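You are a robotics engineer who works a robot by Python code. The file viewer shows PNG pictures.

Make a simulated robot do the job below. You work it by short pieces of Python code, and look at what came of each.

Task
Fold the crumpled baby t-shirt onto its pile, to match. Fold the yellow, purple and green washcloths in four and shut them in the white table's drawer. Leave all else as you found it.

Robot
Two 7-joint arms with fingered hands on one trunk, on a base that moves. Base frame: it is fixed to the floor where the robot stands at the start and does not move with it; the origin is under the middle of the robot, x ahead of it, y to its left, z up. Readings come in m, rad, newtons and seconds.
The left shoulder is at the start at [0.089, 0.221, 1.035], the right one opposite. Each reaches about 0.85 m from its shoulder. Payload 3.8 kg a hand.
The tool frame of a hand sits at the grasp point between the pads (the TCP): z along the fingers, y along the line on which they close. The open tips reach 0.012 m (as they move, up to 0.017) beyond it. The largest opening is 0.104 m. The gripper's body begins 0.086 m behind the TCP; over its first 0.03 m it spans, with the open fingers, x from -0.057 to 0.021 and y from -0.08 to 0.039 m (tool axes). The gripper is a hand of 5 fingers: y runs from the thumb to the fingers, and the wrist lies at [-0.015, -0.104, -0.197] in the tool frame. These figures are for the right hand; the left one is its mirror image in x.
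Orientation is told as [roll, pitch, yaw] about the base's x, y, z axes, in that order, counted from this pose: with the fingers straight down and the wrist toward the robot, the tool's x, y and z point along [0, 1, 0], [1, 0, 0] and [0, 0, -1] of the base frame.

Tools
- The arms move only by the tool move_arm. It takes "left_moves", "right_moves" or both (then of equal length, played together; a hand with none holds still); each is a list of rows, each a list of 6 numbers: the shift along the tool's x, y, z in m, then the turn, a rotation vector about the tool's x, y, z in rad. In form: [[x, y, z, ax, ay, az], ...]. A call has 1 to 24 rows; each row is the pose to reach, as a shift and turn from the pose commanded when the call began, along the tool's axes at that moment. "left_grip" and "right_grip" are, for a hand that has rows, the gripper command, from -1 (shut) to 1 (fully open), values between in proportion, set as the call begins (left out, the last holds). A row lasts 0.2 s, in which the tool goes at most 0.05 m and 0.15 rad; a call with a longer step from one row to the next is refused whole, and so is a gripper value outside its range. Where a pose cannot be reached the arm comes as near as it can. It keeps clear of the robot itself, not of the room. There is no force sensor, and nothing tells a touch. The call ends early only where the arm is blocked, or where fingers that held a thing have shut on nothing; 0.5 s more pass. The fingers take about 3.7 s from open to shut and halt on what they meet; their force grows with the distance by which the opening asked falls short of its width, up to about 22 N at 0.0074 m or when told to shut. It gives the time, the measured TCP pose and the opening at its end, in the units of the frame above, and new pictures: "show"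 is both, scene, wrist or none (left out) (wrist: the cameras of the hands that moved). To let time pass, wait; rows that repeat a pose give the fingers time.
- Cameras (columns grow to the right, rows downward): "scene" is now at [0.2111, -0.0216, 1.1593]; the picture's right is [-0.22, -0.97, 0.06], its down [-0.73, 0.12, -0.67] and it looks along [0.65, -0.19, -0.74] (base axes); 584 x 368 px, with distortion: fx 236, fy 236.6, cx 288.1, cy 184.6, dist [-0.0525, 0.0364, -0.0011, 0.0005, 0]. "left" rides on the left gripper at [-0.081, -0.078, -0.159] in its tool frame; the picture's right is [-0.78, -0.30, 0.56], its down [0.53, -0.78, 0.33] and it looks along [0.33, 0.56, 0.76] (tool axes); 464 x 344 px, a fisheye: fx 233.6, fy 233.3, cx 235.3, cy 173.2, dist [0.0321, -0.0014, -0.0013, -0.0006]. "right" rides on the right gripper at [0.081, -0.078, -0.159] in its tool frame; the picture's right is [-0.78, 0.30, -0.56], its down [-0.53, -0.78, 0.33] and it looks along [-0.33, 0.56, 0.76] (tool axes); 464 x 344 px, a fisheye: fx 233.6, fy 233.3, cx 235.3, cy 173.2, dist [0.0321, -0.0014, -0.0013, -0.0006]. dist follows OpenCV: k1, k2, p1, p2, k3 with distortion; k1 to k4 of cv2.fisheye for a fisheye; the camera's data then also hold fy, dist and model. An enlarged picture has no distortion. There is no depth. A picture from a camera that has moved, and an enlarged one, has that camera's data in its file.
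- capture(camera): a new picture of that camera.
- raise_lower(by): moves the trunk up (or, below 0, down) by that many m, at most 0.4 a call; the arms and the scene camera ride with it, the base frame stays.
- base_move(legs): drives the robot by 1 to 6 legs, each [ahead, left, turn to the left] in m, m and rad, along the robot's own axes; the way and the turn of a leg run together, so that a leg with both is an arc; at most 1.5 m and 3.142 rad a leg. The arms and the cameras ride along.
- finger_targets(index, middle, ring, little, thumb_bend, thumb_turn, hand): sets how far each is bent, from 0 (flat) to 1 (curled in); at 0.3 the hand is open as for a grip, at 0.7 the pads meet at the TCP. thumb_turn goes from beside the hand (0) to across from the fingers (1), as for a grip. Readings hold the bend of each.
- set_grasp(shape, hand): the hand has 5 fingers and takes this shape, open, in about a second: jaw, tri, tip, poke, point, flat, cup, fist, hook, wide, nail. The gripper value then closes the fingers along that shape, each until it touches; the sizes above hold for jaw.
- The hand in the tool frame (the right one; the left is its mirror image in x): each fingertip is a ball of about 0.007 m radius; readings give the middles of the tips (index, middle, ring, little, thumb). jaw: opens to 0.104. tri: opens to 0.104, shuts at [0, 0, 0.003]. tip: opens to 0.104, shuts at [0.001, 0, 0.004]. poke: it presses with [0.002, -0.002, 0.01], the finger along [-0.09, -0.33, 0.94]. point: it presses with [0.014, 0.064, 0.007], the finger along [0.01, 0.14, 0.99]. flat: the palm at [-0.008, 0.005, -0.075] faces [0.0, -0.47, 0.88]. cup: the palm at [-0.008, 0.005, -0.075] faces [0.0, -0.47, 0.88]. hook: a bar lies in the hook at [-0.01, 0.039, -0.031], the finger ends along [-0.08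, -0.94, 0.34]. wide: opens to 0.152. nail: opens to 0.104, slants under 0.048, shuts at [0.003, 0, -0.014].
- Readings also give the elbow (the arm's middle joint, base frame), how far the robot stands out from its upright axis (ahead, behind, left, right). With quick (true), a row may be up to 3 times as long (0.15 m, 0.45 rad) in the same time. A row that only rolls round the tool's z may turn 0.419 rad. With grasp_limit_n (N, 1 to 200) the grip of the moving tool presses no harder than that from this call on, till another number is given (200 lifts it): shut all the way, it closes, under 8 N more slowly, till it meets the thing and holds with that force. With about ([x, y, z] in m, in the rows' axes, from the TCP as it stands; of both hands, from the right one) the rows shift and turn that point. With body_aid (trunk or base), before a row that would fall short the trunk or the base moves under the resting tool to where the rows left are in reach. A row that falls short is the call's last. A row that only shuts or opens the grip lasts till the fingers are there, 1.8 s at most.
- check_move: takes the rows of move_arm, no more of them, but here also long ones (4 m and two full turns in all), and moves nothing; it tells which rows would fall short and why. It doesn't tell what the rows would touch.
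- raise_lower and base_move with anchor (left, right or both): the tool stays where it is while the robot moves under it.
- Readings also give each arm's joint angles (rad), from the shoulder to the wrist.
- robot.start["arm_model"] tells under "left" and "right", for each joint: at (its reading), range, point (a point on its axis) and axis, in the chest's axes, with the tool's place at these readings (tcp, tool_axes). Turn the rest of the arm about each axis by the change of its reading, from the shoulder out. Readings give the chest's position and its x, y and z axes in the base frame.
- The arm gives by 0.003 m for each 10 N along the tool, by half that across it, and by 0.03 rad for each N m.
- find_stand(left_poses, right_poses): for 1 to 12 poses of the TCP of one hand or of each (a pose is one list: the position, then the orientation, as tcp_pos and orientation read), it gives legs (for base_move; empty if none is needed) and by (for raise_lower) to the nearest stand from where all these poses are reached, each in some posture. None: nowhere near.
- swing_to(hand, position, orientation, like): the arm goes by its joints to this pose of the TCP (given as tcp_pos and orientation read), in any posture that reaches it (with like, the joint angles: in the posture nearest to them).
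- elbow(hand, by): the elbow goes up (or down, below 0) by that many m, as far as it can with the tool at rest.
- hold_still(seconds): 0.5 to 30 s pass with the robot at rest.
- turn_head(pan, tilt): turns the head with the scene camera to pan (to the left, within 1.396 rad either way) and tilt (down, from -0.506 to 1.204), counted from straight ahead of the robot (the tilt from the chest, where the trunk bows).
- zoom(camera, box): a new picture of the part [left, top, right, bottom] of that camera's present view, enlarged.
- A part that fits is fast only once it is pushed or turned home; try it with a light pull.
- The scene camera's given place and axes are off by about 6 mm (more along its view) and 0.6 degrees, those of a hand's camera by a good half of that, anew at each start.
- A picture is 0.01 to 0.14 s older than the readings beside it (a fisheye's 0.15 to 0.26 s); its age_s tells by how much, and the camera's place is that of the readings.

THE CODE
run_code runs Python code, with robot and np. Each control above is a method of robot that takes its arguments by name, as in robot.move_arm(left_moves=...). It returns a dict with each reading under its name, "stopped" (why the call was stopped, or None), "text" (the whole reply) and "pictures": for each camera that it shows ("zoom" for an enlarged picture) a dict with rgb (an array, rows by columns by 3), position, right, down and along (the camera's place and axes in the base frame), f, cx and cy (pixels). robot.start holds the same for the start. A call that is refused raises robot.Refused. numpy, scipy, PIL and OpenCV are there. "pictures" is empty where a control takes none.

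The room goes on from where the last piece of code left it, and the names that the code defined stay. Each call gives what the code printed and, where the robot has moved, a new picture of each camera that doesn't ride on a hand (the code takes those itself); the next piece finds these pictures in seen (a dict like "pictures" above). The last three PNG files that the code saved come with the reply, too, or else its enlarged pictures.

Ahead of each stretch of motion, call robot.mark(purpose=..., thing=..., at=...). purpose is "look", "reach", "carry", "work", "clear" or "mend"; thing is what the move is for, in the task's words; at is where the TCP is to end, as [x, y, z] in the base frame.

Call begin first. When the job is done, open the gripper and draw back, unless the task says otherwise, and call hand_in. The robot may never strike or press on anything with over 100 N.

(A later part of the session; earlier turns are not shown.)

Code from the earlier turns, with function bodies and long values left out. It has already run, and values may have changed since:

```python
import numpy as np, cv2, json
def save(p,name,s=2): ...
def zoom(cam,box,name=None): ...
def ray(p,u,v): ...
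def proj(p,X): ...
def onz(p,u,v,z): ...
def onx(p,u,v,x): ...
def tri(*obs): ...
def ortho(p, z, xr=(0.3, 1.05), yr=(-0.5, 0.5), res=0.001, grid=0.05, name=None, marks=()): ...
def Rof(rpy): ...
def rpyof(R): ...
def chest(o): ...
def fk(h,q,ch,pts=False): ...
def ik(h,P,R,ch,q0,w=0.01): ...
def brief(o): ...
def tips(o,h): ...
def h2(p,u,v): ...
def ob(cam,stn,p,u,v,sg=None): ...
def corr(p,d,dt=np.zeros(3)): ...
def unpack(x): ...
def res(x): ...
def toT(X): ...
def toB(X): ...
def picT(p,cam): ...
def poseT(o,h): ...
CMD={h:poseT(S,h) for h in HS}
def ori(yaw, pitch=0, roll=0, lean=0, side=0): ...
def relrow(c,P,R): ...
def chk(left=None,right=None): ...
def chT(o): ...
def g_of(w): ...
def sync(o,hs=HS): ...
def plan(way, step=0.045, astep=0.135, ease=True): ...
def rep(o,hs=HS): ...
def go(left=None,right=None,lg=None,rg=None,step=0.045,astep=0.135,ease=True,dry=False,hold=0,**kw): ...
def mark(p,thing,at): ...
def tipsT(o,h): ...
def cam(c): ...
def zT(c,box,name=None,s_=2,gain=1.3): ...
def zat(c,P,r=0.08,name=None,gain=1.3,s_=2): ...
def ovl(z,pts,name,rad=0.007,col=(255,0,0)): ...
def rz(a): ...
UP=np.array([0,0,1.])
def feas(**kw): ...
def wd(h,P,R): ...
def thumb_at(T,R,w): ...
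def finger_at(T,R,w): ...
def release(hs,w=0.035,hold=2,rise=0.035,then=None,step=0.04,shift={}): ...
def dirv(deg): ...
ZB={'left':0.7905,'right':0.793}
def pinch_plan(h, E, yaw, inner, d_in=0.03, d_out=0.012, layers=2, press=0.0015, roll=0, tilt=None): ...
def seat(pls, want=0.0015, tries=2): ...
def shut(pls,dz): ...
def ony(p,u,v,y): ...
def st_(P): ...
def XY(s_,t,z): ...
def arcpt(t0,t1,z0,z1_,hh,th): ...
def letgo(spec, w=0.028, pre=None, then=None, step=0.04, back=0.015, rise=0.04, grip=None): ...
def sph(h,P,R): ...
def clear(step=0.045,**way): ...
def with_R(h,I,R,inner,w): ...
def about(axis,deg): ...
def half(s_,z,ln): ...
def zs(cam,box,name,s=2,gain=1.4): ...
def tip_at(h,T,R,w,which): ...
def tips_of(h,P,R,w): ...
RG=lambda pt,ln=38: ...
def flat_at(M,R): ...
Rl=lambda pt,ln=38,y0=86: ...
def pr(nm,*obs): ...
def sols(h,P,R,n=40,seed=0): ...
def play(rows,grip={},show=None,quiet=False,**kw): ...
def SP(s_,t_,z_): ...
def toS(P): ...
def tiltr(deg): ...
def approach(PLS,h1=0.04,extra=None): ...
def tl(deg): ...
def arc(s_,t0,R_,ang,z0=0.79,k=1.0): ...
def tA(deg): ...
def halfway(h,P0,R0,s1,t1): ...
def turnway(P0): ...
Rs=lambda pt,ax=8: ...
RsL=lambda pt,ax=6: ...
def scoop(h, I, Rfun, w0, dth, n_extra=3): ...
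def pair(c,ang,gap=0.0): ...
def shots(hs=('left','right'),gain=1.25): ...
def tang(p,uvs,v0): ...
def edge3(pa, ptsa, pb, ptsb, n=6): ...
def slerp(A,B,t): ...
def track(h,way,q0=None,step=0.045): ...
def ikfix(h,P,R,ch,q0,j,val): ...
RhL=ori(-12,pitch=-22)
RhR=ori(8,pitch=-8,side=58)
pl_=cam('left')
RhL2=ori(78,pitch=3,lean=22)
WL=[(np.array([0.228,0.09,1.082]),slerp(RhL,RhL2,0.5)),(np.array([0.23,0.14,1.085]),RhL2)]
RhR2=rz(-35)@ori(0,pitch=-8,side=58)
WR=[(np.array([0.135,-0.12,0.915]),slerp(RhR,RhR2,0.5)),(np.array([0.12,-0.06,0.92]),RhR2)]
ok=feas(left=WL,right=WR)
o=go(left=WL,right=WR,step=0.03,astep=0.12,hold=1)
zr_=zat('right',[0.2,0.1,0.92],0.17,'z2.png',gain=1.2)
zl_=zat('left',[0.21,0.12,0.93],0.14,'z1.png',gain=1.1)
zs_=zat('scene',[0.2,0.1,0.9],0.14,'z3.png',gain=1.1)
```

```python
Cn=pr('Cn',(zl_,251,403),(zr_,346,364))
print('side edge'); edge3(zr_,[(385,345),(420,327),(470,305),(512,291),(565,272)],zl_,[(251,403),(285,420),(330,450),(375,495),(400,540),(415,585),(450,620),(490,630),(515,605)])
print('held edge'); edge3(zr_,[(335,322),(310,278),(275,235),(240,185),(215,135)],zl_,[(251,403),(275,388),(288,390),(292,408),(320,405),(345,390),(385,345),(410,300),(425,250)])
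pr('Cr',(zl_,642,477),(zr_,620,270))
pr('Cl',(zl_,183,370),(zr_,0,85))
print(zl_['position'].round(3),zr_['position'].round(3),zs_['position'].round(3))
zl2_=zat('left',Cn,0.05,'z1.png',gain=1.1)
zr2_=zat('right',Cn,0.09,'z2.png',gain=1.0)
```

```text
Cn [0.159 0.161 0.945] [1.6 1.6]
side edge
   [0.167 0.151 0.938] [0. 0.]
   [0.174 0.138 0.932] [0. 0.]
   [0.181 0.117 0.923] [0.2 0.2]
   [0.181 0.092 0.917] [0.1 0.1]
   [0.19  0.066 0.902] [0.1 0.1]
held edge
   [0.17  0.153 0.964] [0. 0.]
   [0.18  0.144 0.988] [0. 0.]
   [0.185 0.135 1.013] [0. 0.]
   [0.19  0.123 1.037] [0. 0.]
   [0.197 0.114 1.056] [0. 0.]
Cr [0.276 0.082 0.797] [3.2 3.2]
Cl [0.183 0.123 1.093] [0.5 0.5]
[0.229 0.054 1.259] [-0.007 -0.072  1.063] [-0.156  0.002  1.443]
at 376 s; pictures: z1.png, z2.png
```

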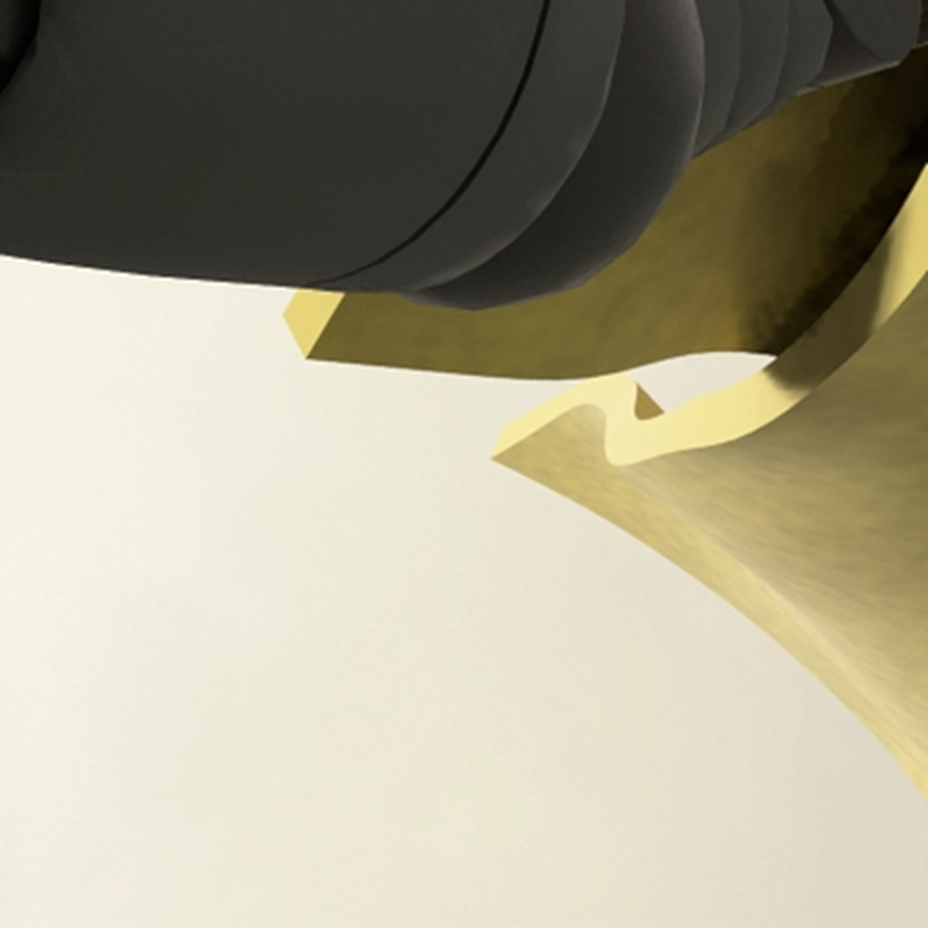

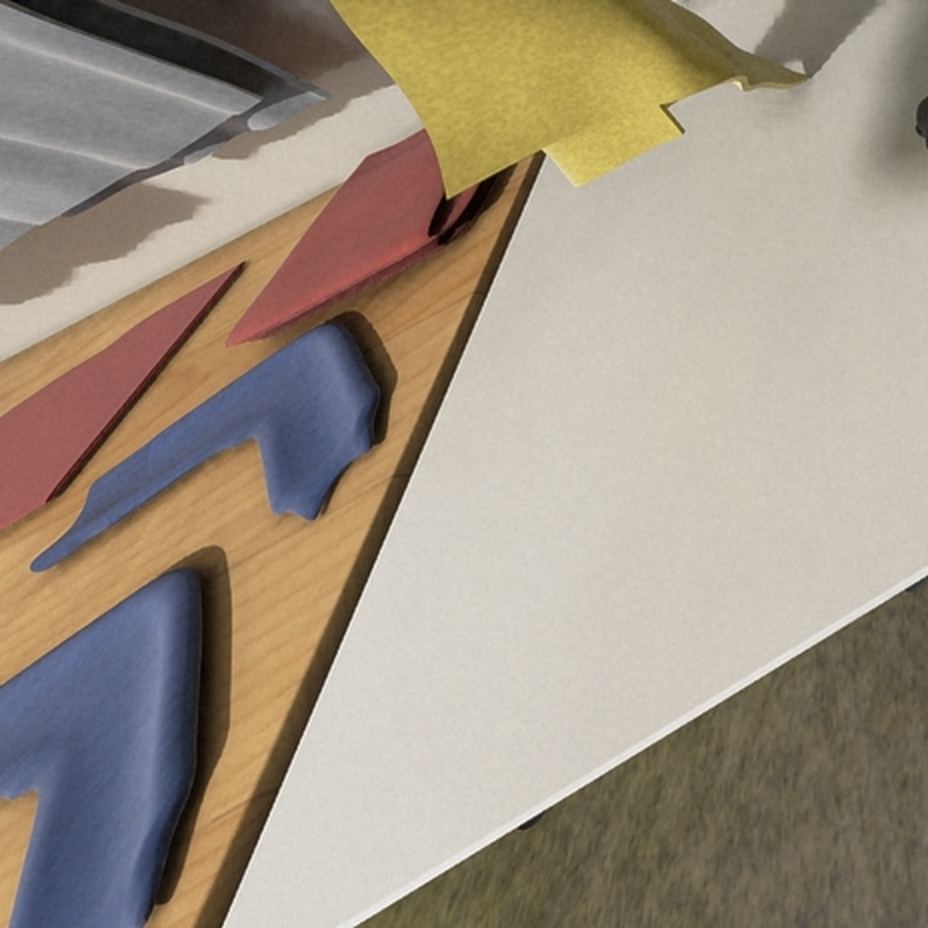

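```python
mark('mend','yellow washcloth',[0.25,0.12,1.105])
RhL3=ori(-32,pitch=-3,roll=48)
print(tips_of('left',np.zeros(3),RhL3,0).round(3), (RhL3@np.array([0.015,-0.104,-0.197])).round(3))
WL=[(np.array([0.245,0.13,1.105]),slerp(RhL2,RhL3,0.4)),(np.array([0.255,0.12,1.107]),RhL3)]
print([wd('left',*w_) for w_ in WL])
ok=feas(left=WL); clear(left=WL)
print(track('left',WL)[::3].round(2))
assert ok and tips_of('left',np.zeros(3),RhL3,0)[0,2]<tips_of('left',np.zeros(3),RhL3,0)[1,2]
o=go(left=WL,step=0.03,astep=0.135,hold=1)
print(o['left_joint angles'])
zr_=zat('right',[0.24,0.08,0.95],0.17,'z2.png',gain=1.1)
zl_=zat('left',[0.24,0.1,0.95],0.16,'z1.png',gain=1.1)
zs_=zat('scene',[0.22,0.08,0.92],0.15,'z3.png',gain=1.1)
```

```text
[[ 0.006 -0.005 -0.007]
 [ 0.012  0.005  0.006]
 [-0.005  0.006 -0.002]] [-0.167 -0.057  0.137]
[0.406, 0.375]
hands 0.103 16 [5, 5] rail/cloths (0.115, 16, 1) table (0.116, 16, 9) rows 17
[[ 0.43 -0.13 -0.42  1.9  -0.78 -1.99  1.4   0.    0.  ]
 [ 0.49 -0.04 -0.52  1.9  -0.73 -1.95  1.11  0.    0.  ]
 [ 0.53  0.06 -0.6   1.92 -0.64 -1.88  0.83  0.    0.  ]
 [ 0.56  0.16 -0.68  1.96 -0.52 -1.8   0.55  0.    0.  ]
 [ 0.59  0.27 -0.74  2.   -0.37 -1.71  0.27  0.    0.  ]
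 [ 0.63  0.37 -0.78  2.04 -0.19 -1.63 -0.02  0.    0.  ]]
t 380.2 rows 18 q2 [[0.665, 0.408]]
  left T [0.2553 0.12   1.1076] rpy [ 47.9  -3.  -31.9] err mm [ 0.3 -0.   0.6] deg 0.1 open 0.0
[0.665, 0.408, -0.813, 2.047, -0.131, -1.625, -0.037]
at 381 s; pictures: scene, z2.png, z1.png, z3.png
```

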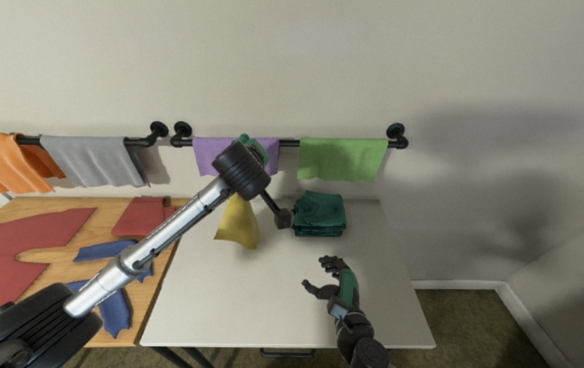

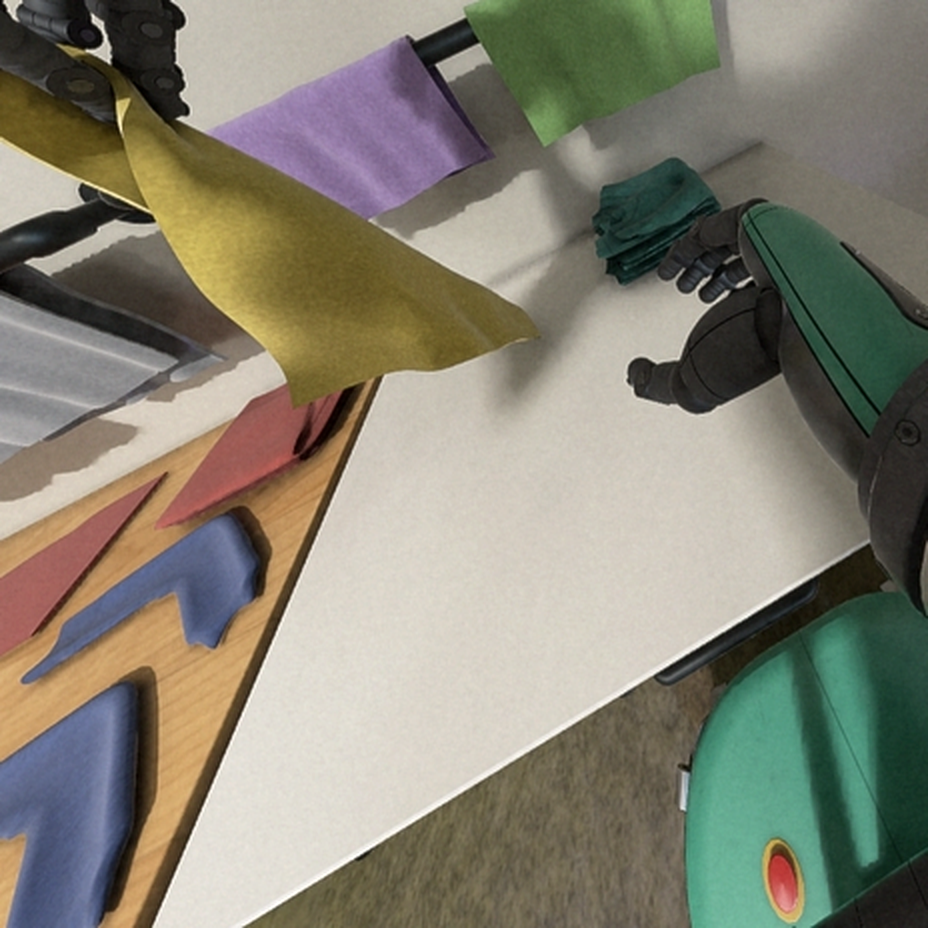

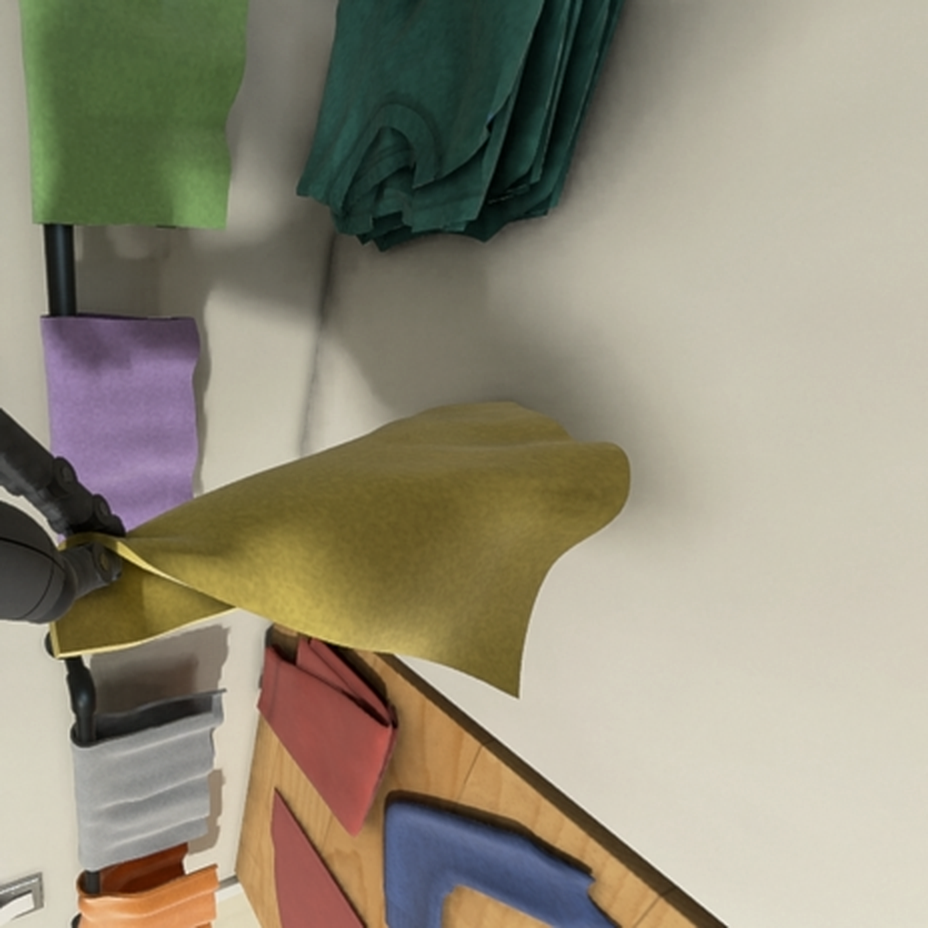

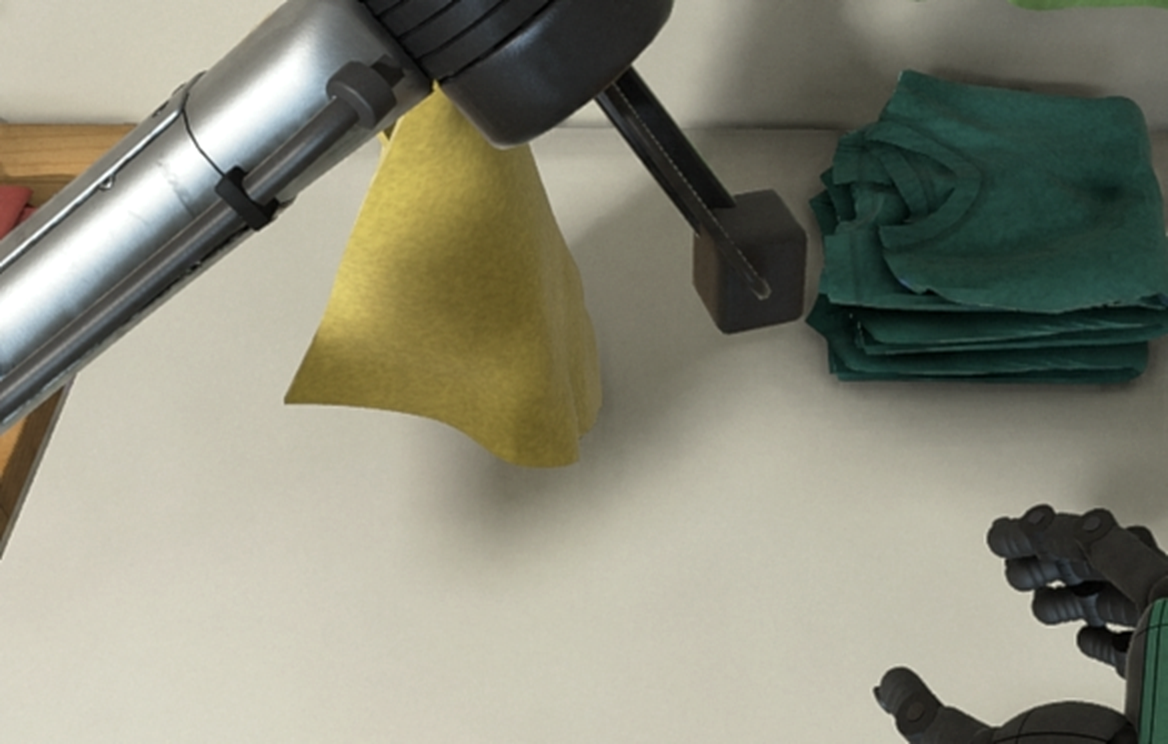

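```python
mark('mend','yellow washcloth',[0.22,0.2,0.92])
RL4=ori(-48,pitch=-38)
WL=[(np.array([0.225,0.04,1.095]),slerp(RhL3,RL4,0.2)),(np.array([0.213,0.05,1.06]),slerp(RhL3,RL4,0.35)),(np.array([0.215,0.125,0.985]),slerp(RhL3,RL4,0.7)),(np.array([0.22,0.2,0.92]),RL4)]
RR4=ori(15,pitch=-25)
WR=[(np.array([0.10,-0.13,0.925]),slerp(RhR2,RR4,0.3)),(np.array([0.095,-0.145,0.925]),slerp(RhR2,RR4,0.5)),(np.array([0.09,-0.12,0.915]),slerp(RhR2,RR4,0.8)),(np.array([0.085,-0.07,0.90]),RR4)]
print([wd('left',*w_) for w_ in WL],[wd('right',*w_) for w_ in WR])
ok=feas(left=WL,right=WR); clear(left=WL,right=WR)
print(track('left',WL)[::3].round(2)); print(track('right',WR)[::3].round(2))
assert ok
o=go(left=WL,right=WR,step=0.028,astep=0.12)
print(o['left_joint angles'],o['right_joint angles'])
zr_=zat('right',[0.17,0.07,0.84],0.17,'z2.png',gain=1.1)
zl_=zat('left',[0.17,0.07,0.84],0.16,'z1.png',gain=1.1)
zs_=zat('scene',[0.19,0.07,0.82],0.16,'z3.png',gain=1.1)
```

```text
[0.364, 0.342, 0.367, 0.473] [0.326, 0.317, 0.315, 0.331]
hands 0.094 2 [5, 5] rail/cloths (0.12, 0, 1) table (0.119, 0, 9) rows 12
[[ 0.67  0.37 -0.83  2.05 -0.14 -1.63 -0.02  0.    0.  ]
 [ 0.44  0.44 -0.77  2.18 -0.01 -1.33  0.12  0.    0.  ]
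 [ 0.18  0.9  -0.58  2.07  0.53 -0.5   0.09  0.    0.  ]
 [ 0.76  1.16 -1.42  1.61  0.44  0.42  0.62  0.    0.  ]]
[[-0.06  0.78 -0.95  2.13  2.3   0.95 -0.57  0.    0.  ]
 [-0.06  1.08 -0.95  2.25  2.34  0.88 -0.75  0.    0.  ]
 [ 0.03  1.13 -1.01  2.28  2.43  0.86 -1.13  0.    0.  ]
 [ 0.17  0.94 -1.16  2.24  2.53  0.95 -1.65  0.    0.  ]]
t 385.9 rows 15 q2 [[1.066, 1.159], [0.178, 0.883]]
  left T [0.2197 0.1998 0.9209] rpy [ -0.1 -38.  -47.8] err mm [-0.3 -0.2  0.9] deg 0.1 open 0.0
  right T [ 0.0832 -0.0707  0.9004] rpy [  0. -25.  15.] err mm [-1.8 -0.7  0.4] deg 0.0 open 0.0511
[1.066, 1.159, -1.81, 1.616, 0.75, 0.48, 0.405] [0.178, 0.883, -1.182, 2.225, 2.527, 0.983, -1.747]
at 386 s; pictures: scene, z2.png, z1.png, z3.png
```

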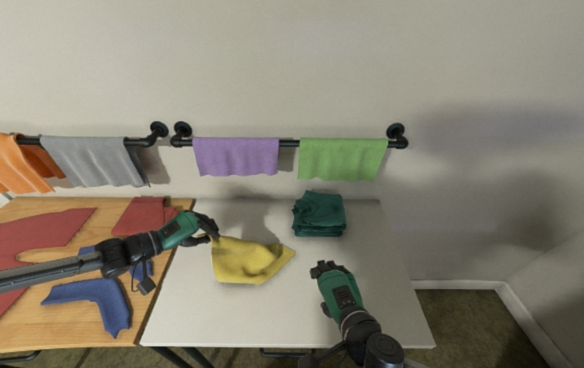

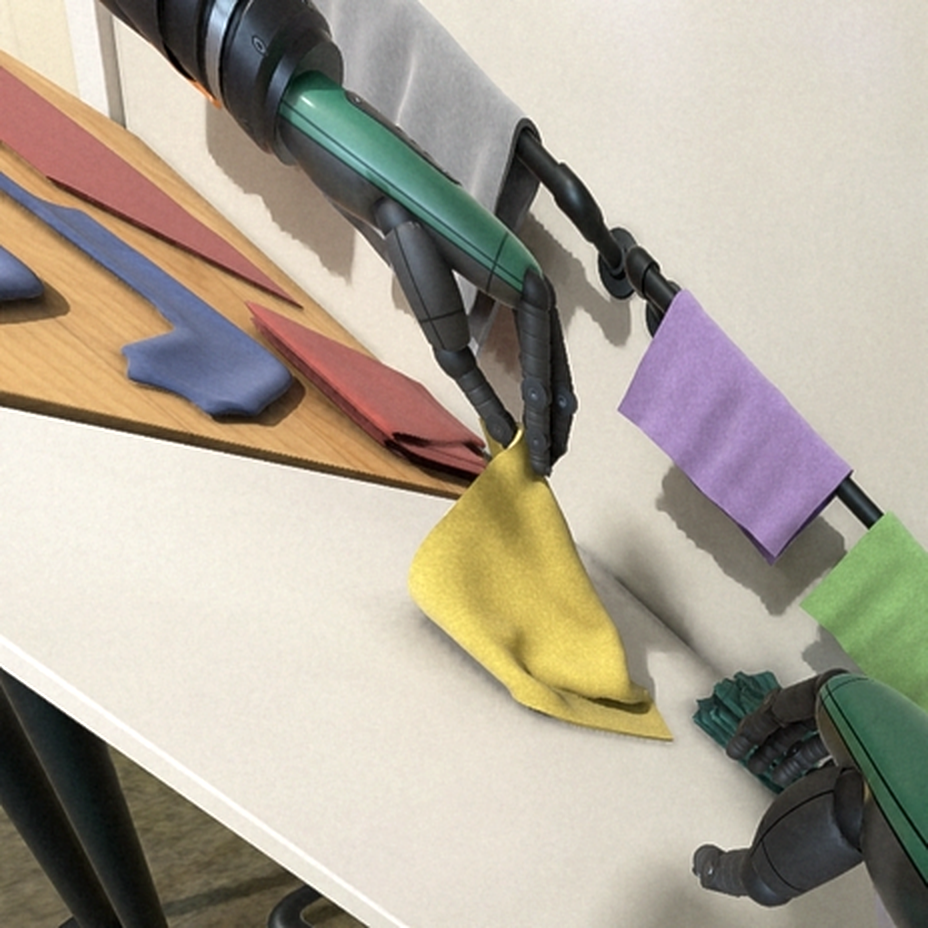

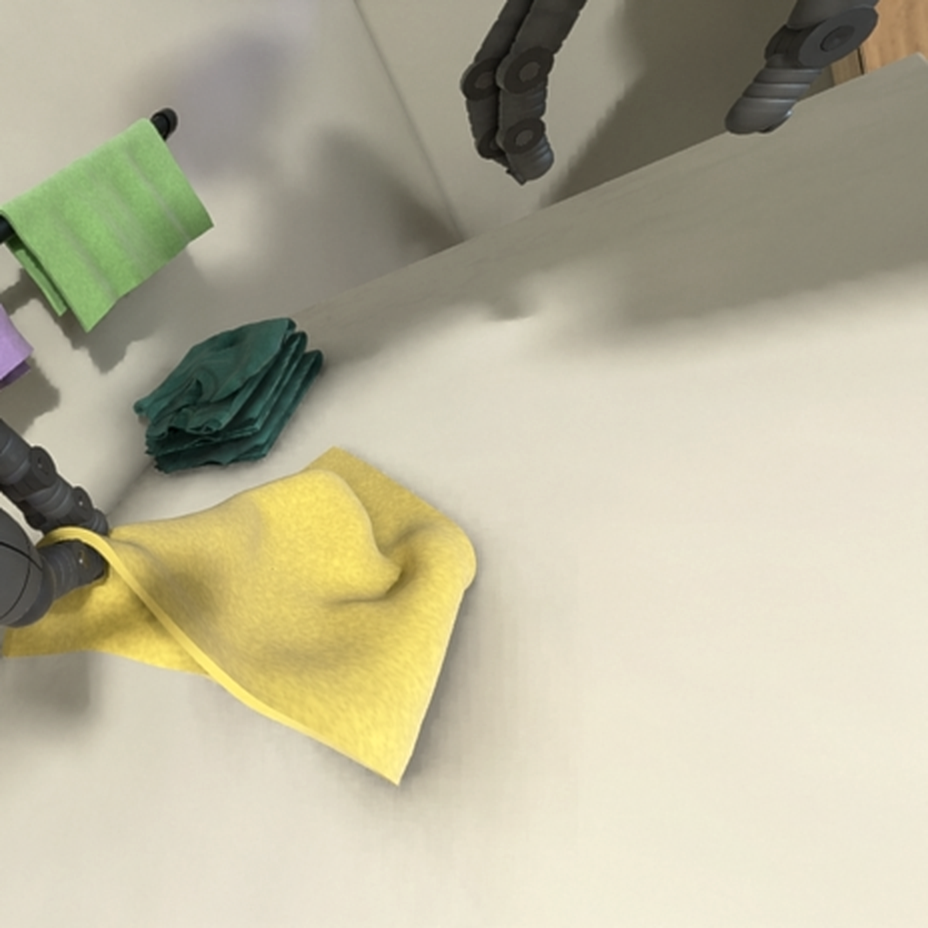

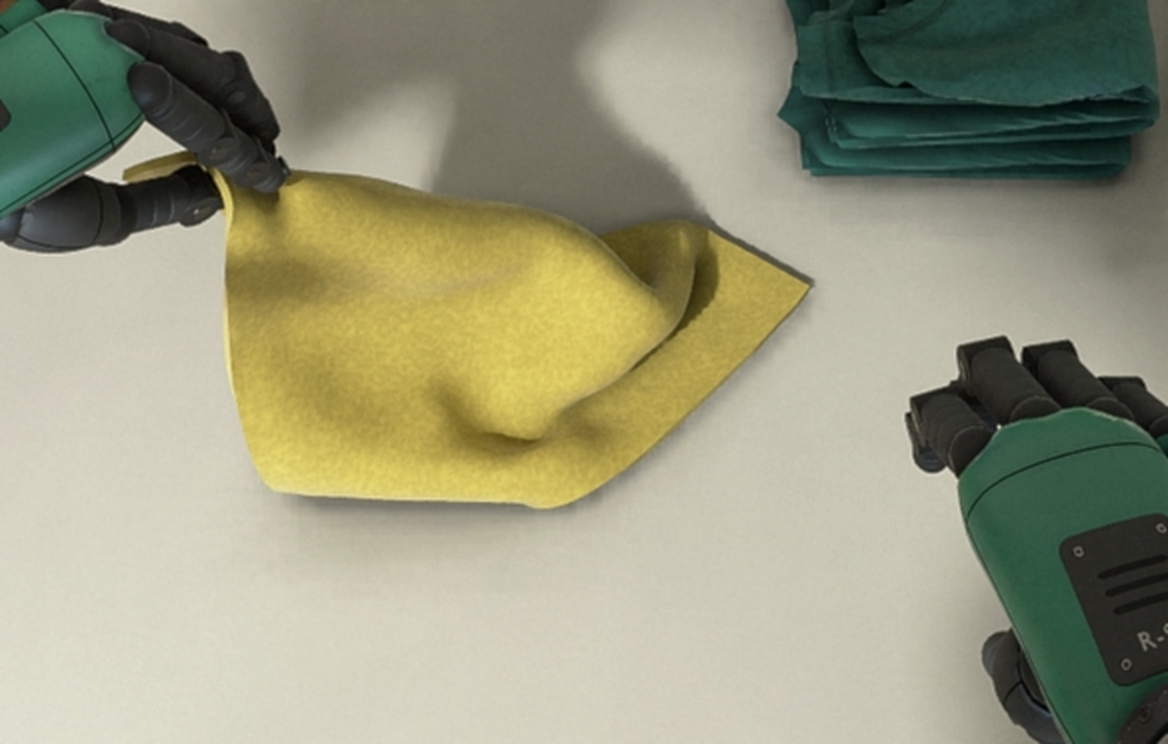

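```python
print([onz(zl_,398,785,z).round(3) for z in (0.785,0.795,0.805)], zl_['position'].round(3))
print('held edge'); edge3(zs_,[(228,230),(226,310),(235,390),(258,468),(275,490)],zl_,[(105,550),(140,600),(180,645),(215,680),(260,712),(320,742),(398,785)])
print('side edge'); edge3(zl_,[(398,785),(415,745),(435,690),(455,620),(468,588)],zr_,[(408,580),(415,602),(450,637),(490,672),(510,692),(530,706)])
pr('Cr',(zs_,812,286),(zl_,333,447),(zr_,672,740))
zl2_=zat('left',[0.14,0.18,0.80],0.06,'z1.png',gain=1.0)
zr2_=zat('right',[0.14,0.18,0.80],0.06,'z2.png',gain=1.0)
```

```text
[array([0.152, 0.194, 0.785]), array([0.148, 0.197, 0.795]), array([0.143, 0.2  , 0.805])] [0.053 0.263 0.996]
held edge
   [0.195 0.203 0.912] [0. 0.]
   [0.184 0.209 0.874] [0. 0.]
   [0.168 0.209 0.842] [0. 0.]
   [0.151 0.201 0.812] [0.2 0.2]
   [0.149 0.197 0.797] [0.2 0.2]
side edge
   [0.15  0.196 0.796] [3.2 3.2]
   [0.142 0.185 0.806] [1.3 1.3]
   [0.128 0.177 0.831] [0. 0.]
   [0.14  0.131 0.804] [0. 0.]
   [0.138 0.116 0.806] [0. 0.]
Cr [ 0.252 -0.022  0.785] [1.8 1.4 2.1]
at 386 s; pictures: z1.png, z2.png
```

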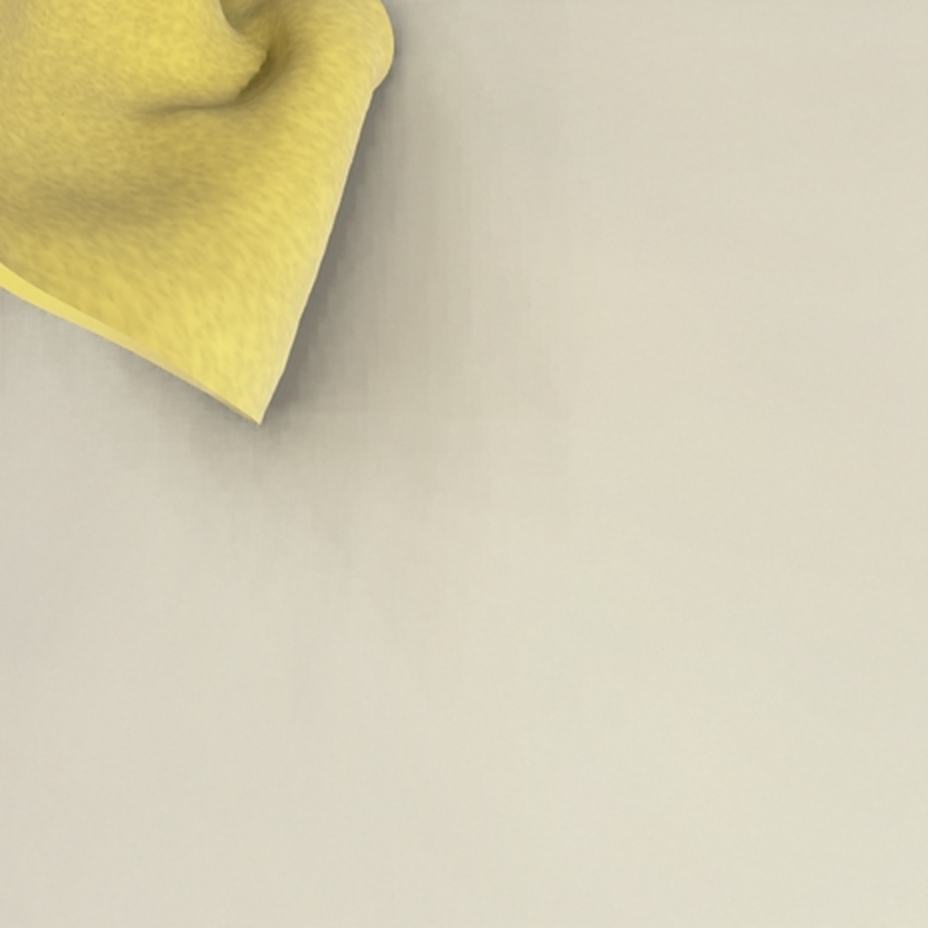

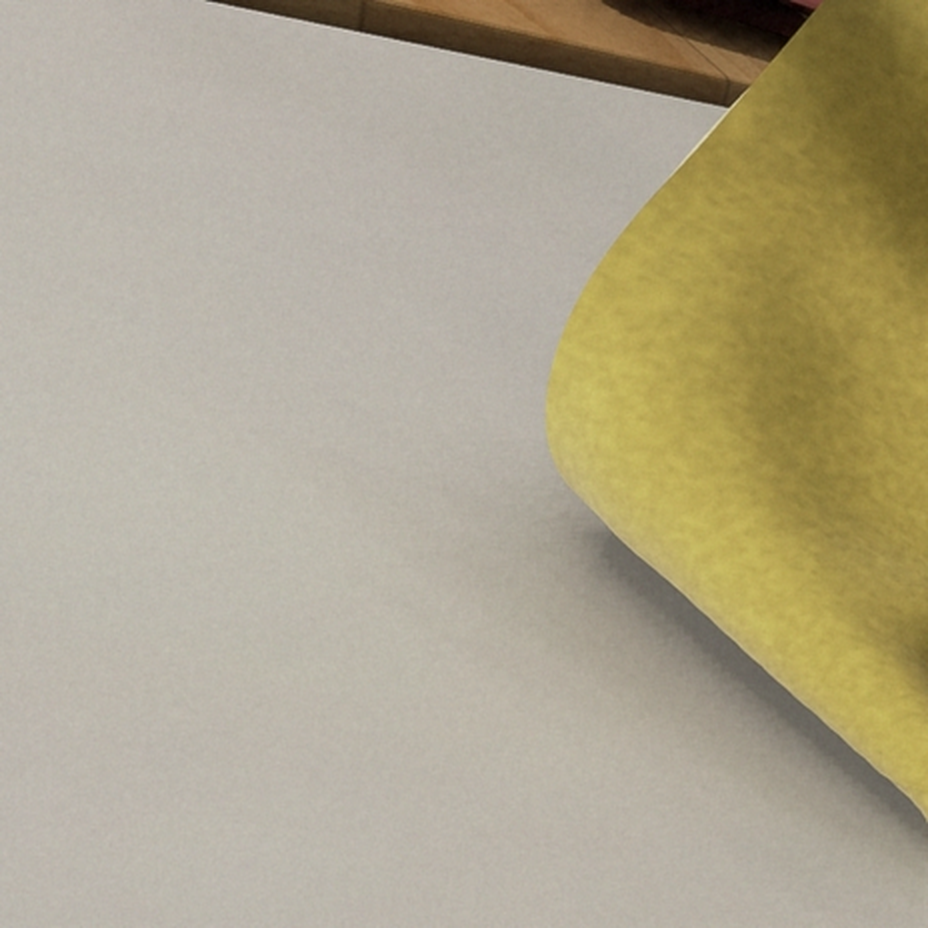

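```python
for v_,yw in ((0.13,-10),(0.13,15),(0.10,-20),(0.16,0)):
    print(v_,yw,feas(right=[(np.array([0.12,0.05,0.85]),ori(yw,pitch=-10)),(np.array([0.15,v_,0.795]),ori(yw,pitch=-5))]))
RL5=ori(-72,pitch=-36)
RLm=ori(-45,pitch=-25,roll=10)
WL=[(np.array([0.19,0.175,0.968]),slerp(RL4,RLm,0.6)),(np.array([0.168,0.14,1.0]),RLm),(np.array([0.20,0.12,0.98]),slerp(RLm,RL5,0.3)),(np.array([0.25,0.11,0.937]),slerp(RLm,RL5,0.7)),(np.array([0.295,0.105,0.895]),RL5)]
print([wd('left',*w_) for w_ in WL])
ok=feas(left=WL); clear(left=WL); assert ok
mark('mend','yellow washcloth',WL[-1][0])
o=go(left=WL,step=0.026,astep=0.12)
print(o['left_joint angles'])
zr_=zat('right',[0.2,0.08,0.83],0.15,'z2.png',gain=1.1)
zl_=zat('left',[0.19,0.08,0.82],0.13,'z1.png',gain=1.1)
zs_=zat('scene',[0.21,0.04,0.82],0.15,'z3.png',gain=1.1)
```

```text
0.13 -10 True
0.13 15 True
0.1 -20 True
0.16 0 True
[0.384, 0.327, 0.389, 0.495, 0.591]
hands 0.165 3 [5, 5] rail/cloths (0.057, 8, 1) table (0.104, 8, 7) rows 9
t 390.7 rows 13 q2 [[1.1, 0.586]]
  left T [0.2945 0.105  0.896 ] rpy [  0.2 -35.9 -72. ] err mm [-0.5 -0.   1. ] deg 0.2 open 0.0
[1.1, 0.586, -1.742, 0.857, 0.063, 0.883, 1.033]
at 391 s; pictures: scene, z2.png, z1.png, z3.png
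```

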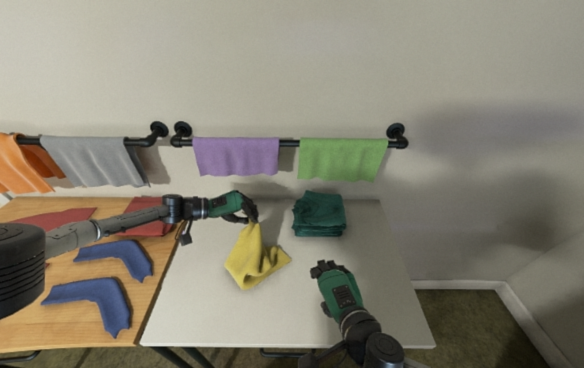

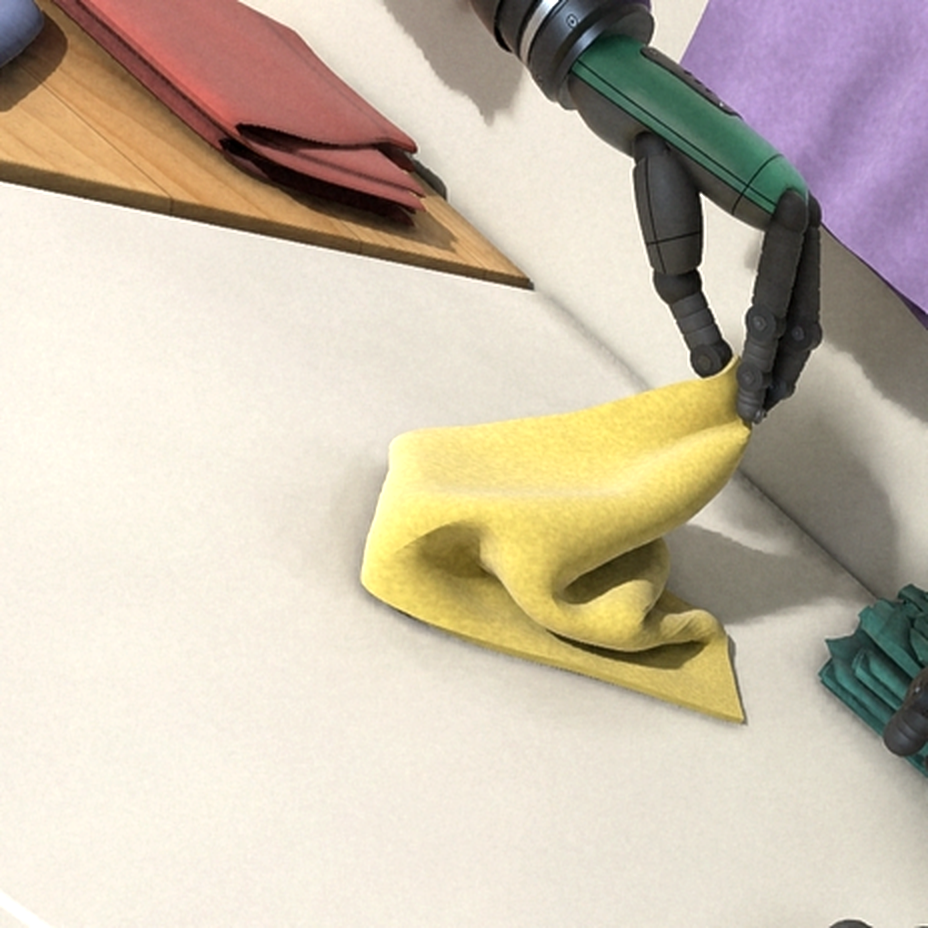

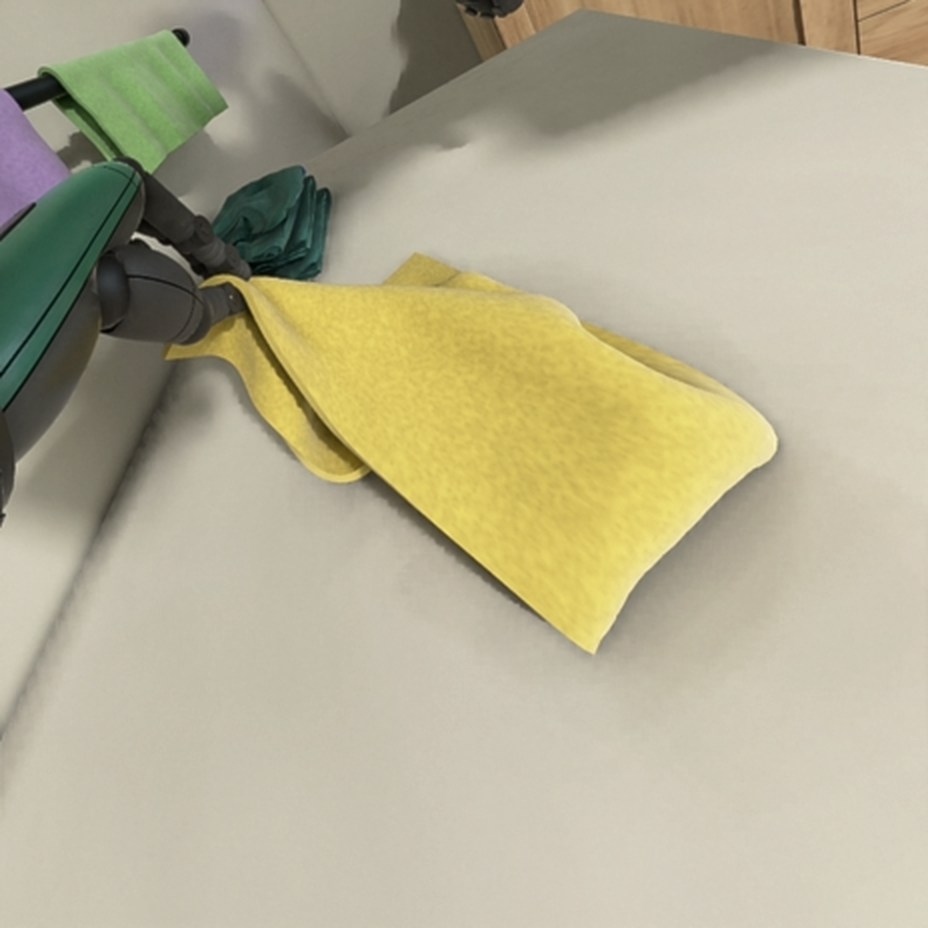

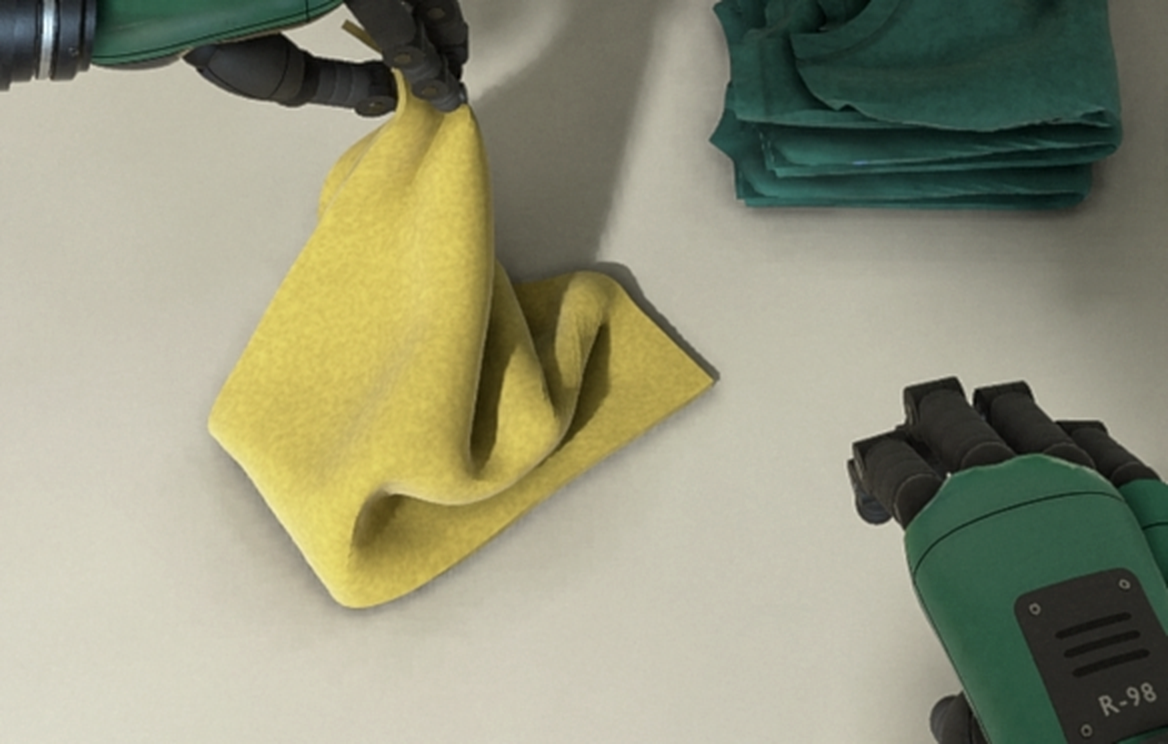

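```python
sp=np.array([-np.sin(np.radians(25)),0.25,np.cos(np.radians(25))]); sp/=np.linalg.norm(sp)   # spine direction in the left tool frame
for nm,R in (('s1',RhL),('s2',RhL2),('s3',RhL3)):
    d=R@sp; print(nm,'leave',round(np.degrees(np.arctan2(d[1],d[0]))),'tilt',round(np.degrees(np.arccos(-d[2]))),'y',round(np.degrees(np.arctan2(R[1,1],R[0,1]))))
for yw,pt,rl,P in ((40,-25,25,(0.22,0.22,1.11)),(45,-20,30,(0.22,0.24,1.11)),(35,-30,30,(0.22,0.2,1.11)),(50,-30,20,(0.22,0.25,1.11)),(30,-30,40,(0.22,0.22,1.11))):
    R=ori(yw,pitch=pt,roll=rl); d=R@sp
    W=[(np.array([0.26,0.14,1.02]),slerp(CMD['left'][1],R,0.35)),(np.array([0.23,0.19,1.10]),slerp(CMD['left'][1],R,0.7)),(np.array(P),R)]
    q=track('left',W)[-1]
    print((yw,pt,rl),'leave',round(np.degrees(np.arctan2(d[1],d[0]))),'tilt',round(np.degrees(np.arccos(-d[2]))),'wd',wd('left',np.array(P),R),feas(left=W),q.round(2),'cam',(P+R@np.array([-0.081,-0.078,-0.159])).round(2))
```

```text
s1 leave -48 tilt 44 y -12
s2 leave 8 tilt 49 y 78
s3 leave 21 tilt 28 y -32
(40, -25, 25) leave 40 tilt 39 wd 0.42 True [ 1.89  0.48 -2.11  1.86  0.94 -1.99  1.93  0.    0.  ] cam [0.22 0.04 1.18]
(45, -20, 30) leave 54 tilt 34 wd 0.447 True [ 1.9   0.46 -2.13  1.74  1.07 -1.99  1.85  0.    0.  ] cam [0.25 0.06 1.17]
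(35, -30, 30) leave 42 tilt 44 wd 0.427 True [ 1.94  0.32 -2.23  1.83  0.99 -1.99  1.98  0.    0.  ] cam [0.21 0.01 1.16]
(50, -30, 20) leave 43 tilt 44 wd 0.423 True [ 1.95  0.47 -2.22  1.84  1.   -1.99  2.11  0.    0.  ] cam [0.24 0.07 1.18]
(30, -30, 40) leave 50 tilt 46 wd 0.434 True [ 1.96  0.28 -2.31  1.8   1.01 -1.99  1.88  0.    0.  ] cam [0.21 0.03 1.13]
at 391 s; pictures: scene
```

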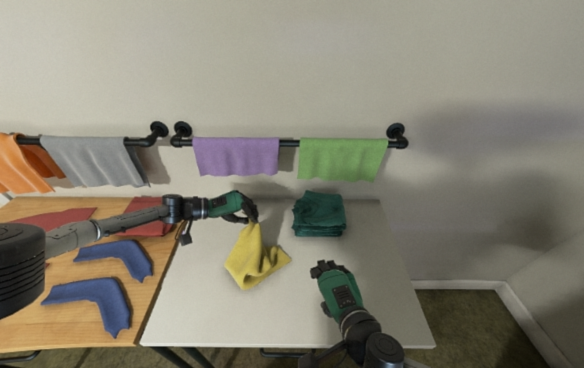

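```python
Cr=pr('Cr',(zs_,717,378),(zr_,744,721),(zl_,417,252))
print([onz(zs_,u,v,0.787).round(3) for u,v in ((717,378),(660,322),(622,285),(640,430),(560,485),(420,585),(612,325),(575,420),(545,465))])
zs2_=zat('scene',[0.225,0.03,0.79],0.055,'z1.png',gain=1.1)
zr2_=zat('right',[0.225,0.03,0.79],0.06,'z2.png',gain=1.1)
ortho(zs2_,0.787,xr=(0.15,0.30),yr=(-0.04,0.11),res=0.0002,grid=0.01,name='o.png');
```

```text
Cr [ 0.227 -0.009  0.785] [2.  2.6 2.8]
[array([ 0.225, -0.011,  0.787]), array([0.252, 0.013, 0.787]), array([0.269, 0.03 , 0.787]), array([0.202, 0.02 , 0.787]), array([0.179, 0.051, 0.787]), array([0.139, 0.102, 0.787]), array([0.25 , 0.033, 0.787]), array([0.206, 0.047, 0.787]), array([0.187, 0.058, 0.787])]
at 391 s; pictures: z1.png, z2.png, o.png
```

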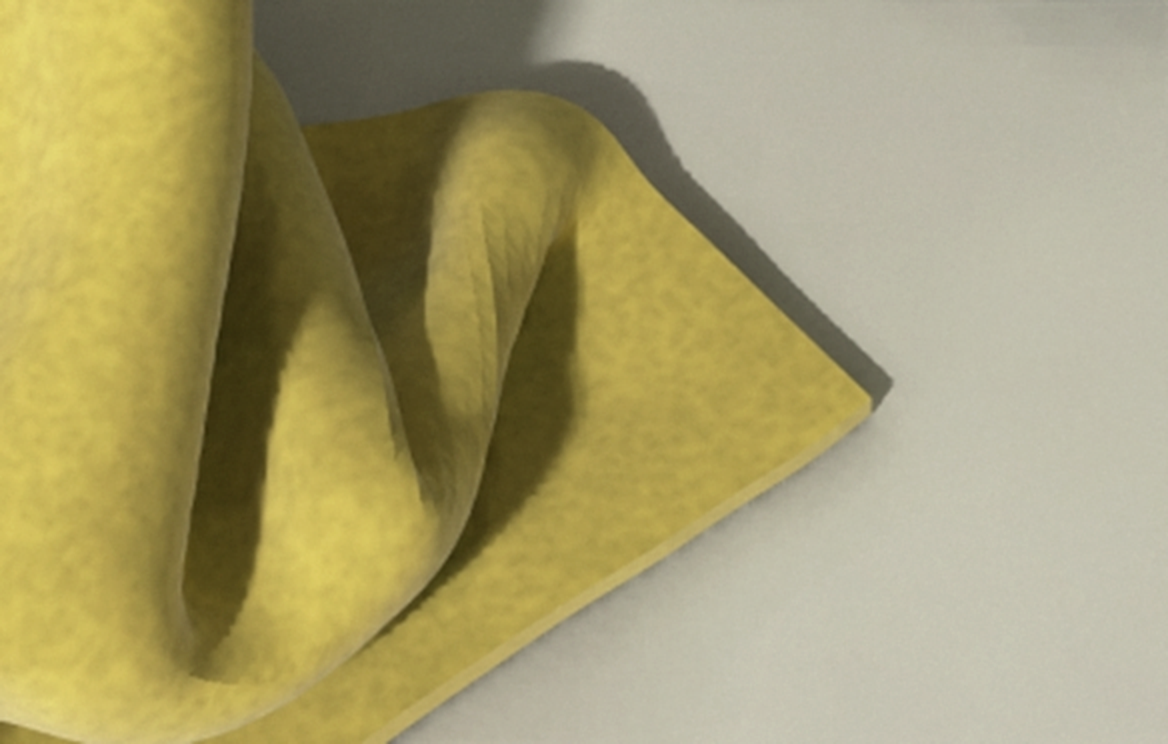

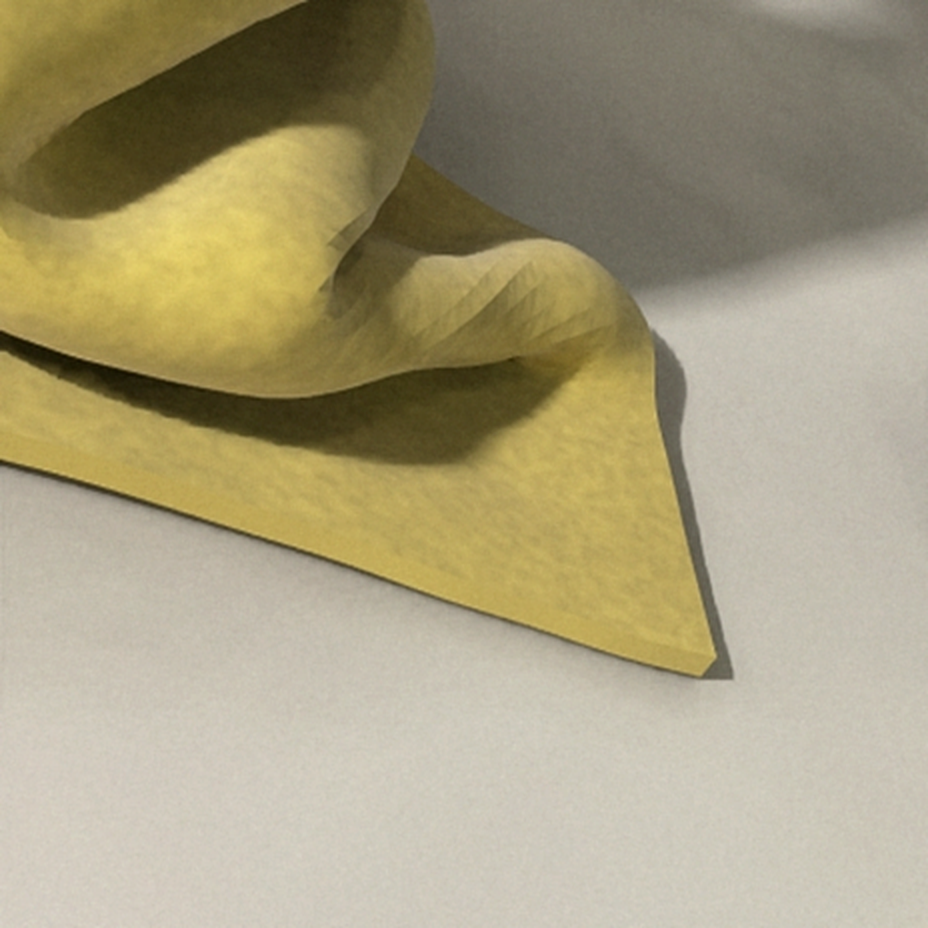

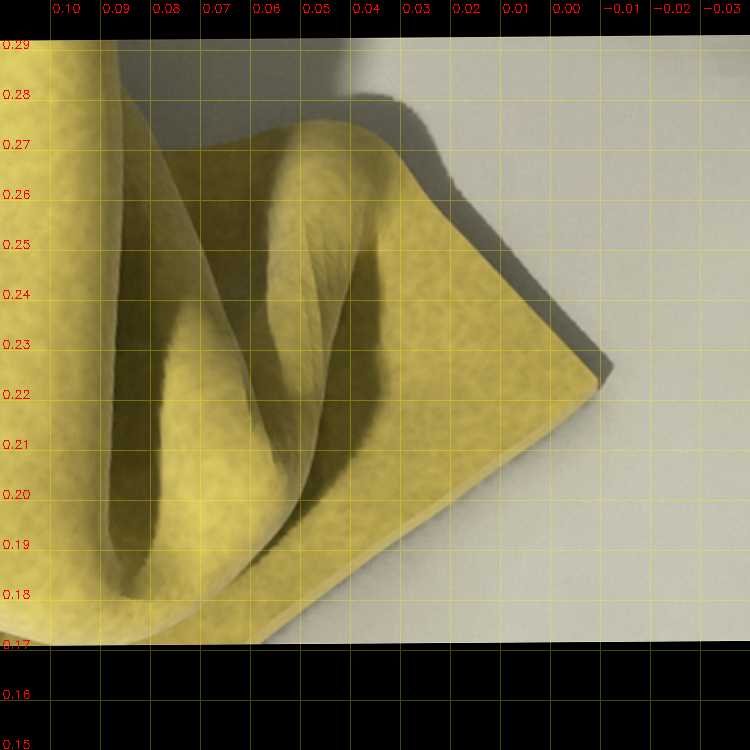

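```python
Ry=lambda pt: ori(100,pitch=pt,lean=6)
plR=scoop('right',np.array([0.224,0.026,ZB['right']+0.004-0.002]),Ry,0.036,-0.0035)
print([np.round(tips_of('right',*plR['start'],0.036),3)], [round(np.degrees(np.arcsin(w_[1][2,1])),1) for w_ in plR['close']])
ex={'right':[(np.array([0.15,-0.04,0.88]),slerp(CMD['right'][1],plR['R'],0.6))]}
W=ex['right']+[(plR['start']+UP*0.04,plR['R']),(plR['start'],plR['R']),plR['close'][-1]]
print([wd('right',*w_) for w_ in W],feas(right=W)); clear(right=W); print(track('right',W)[::3].round(2))
```

```text
Traceback (most recent call last):
  File "code215", line 3, in <module>
    print([np.round(tips_of('right',*plR['start'],0.036),3)], [round(np.degrees(np.arcsin(w_[1][2,1])),1) for w_ in plR['close']])
                    ~~~~~~~^^^^^^^^^^^^^^^^^^^^^^^^^^^^^
TypeError: tips_of() takes 4 positional arguments but 5 were given
at 391 s; pictures: none, as the robot has not moved
```

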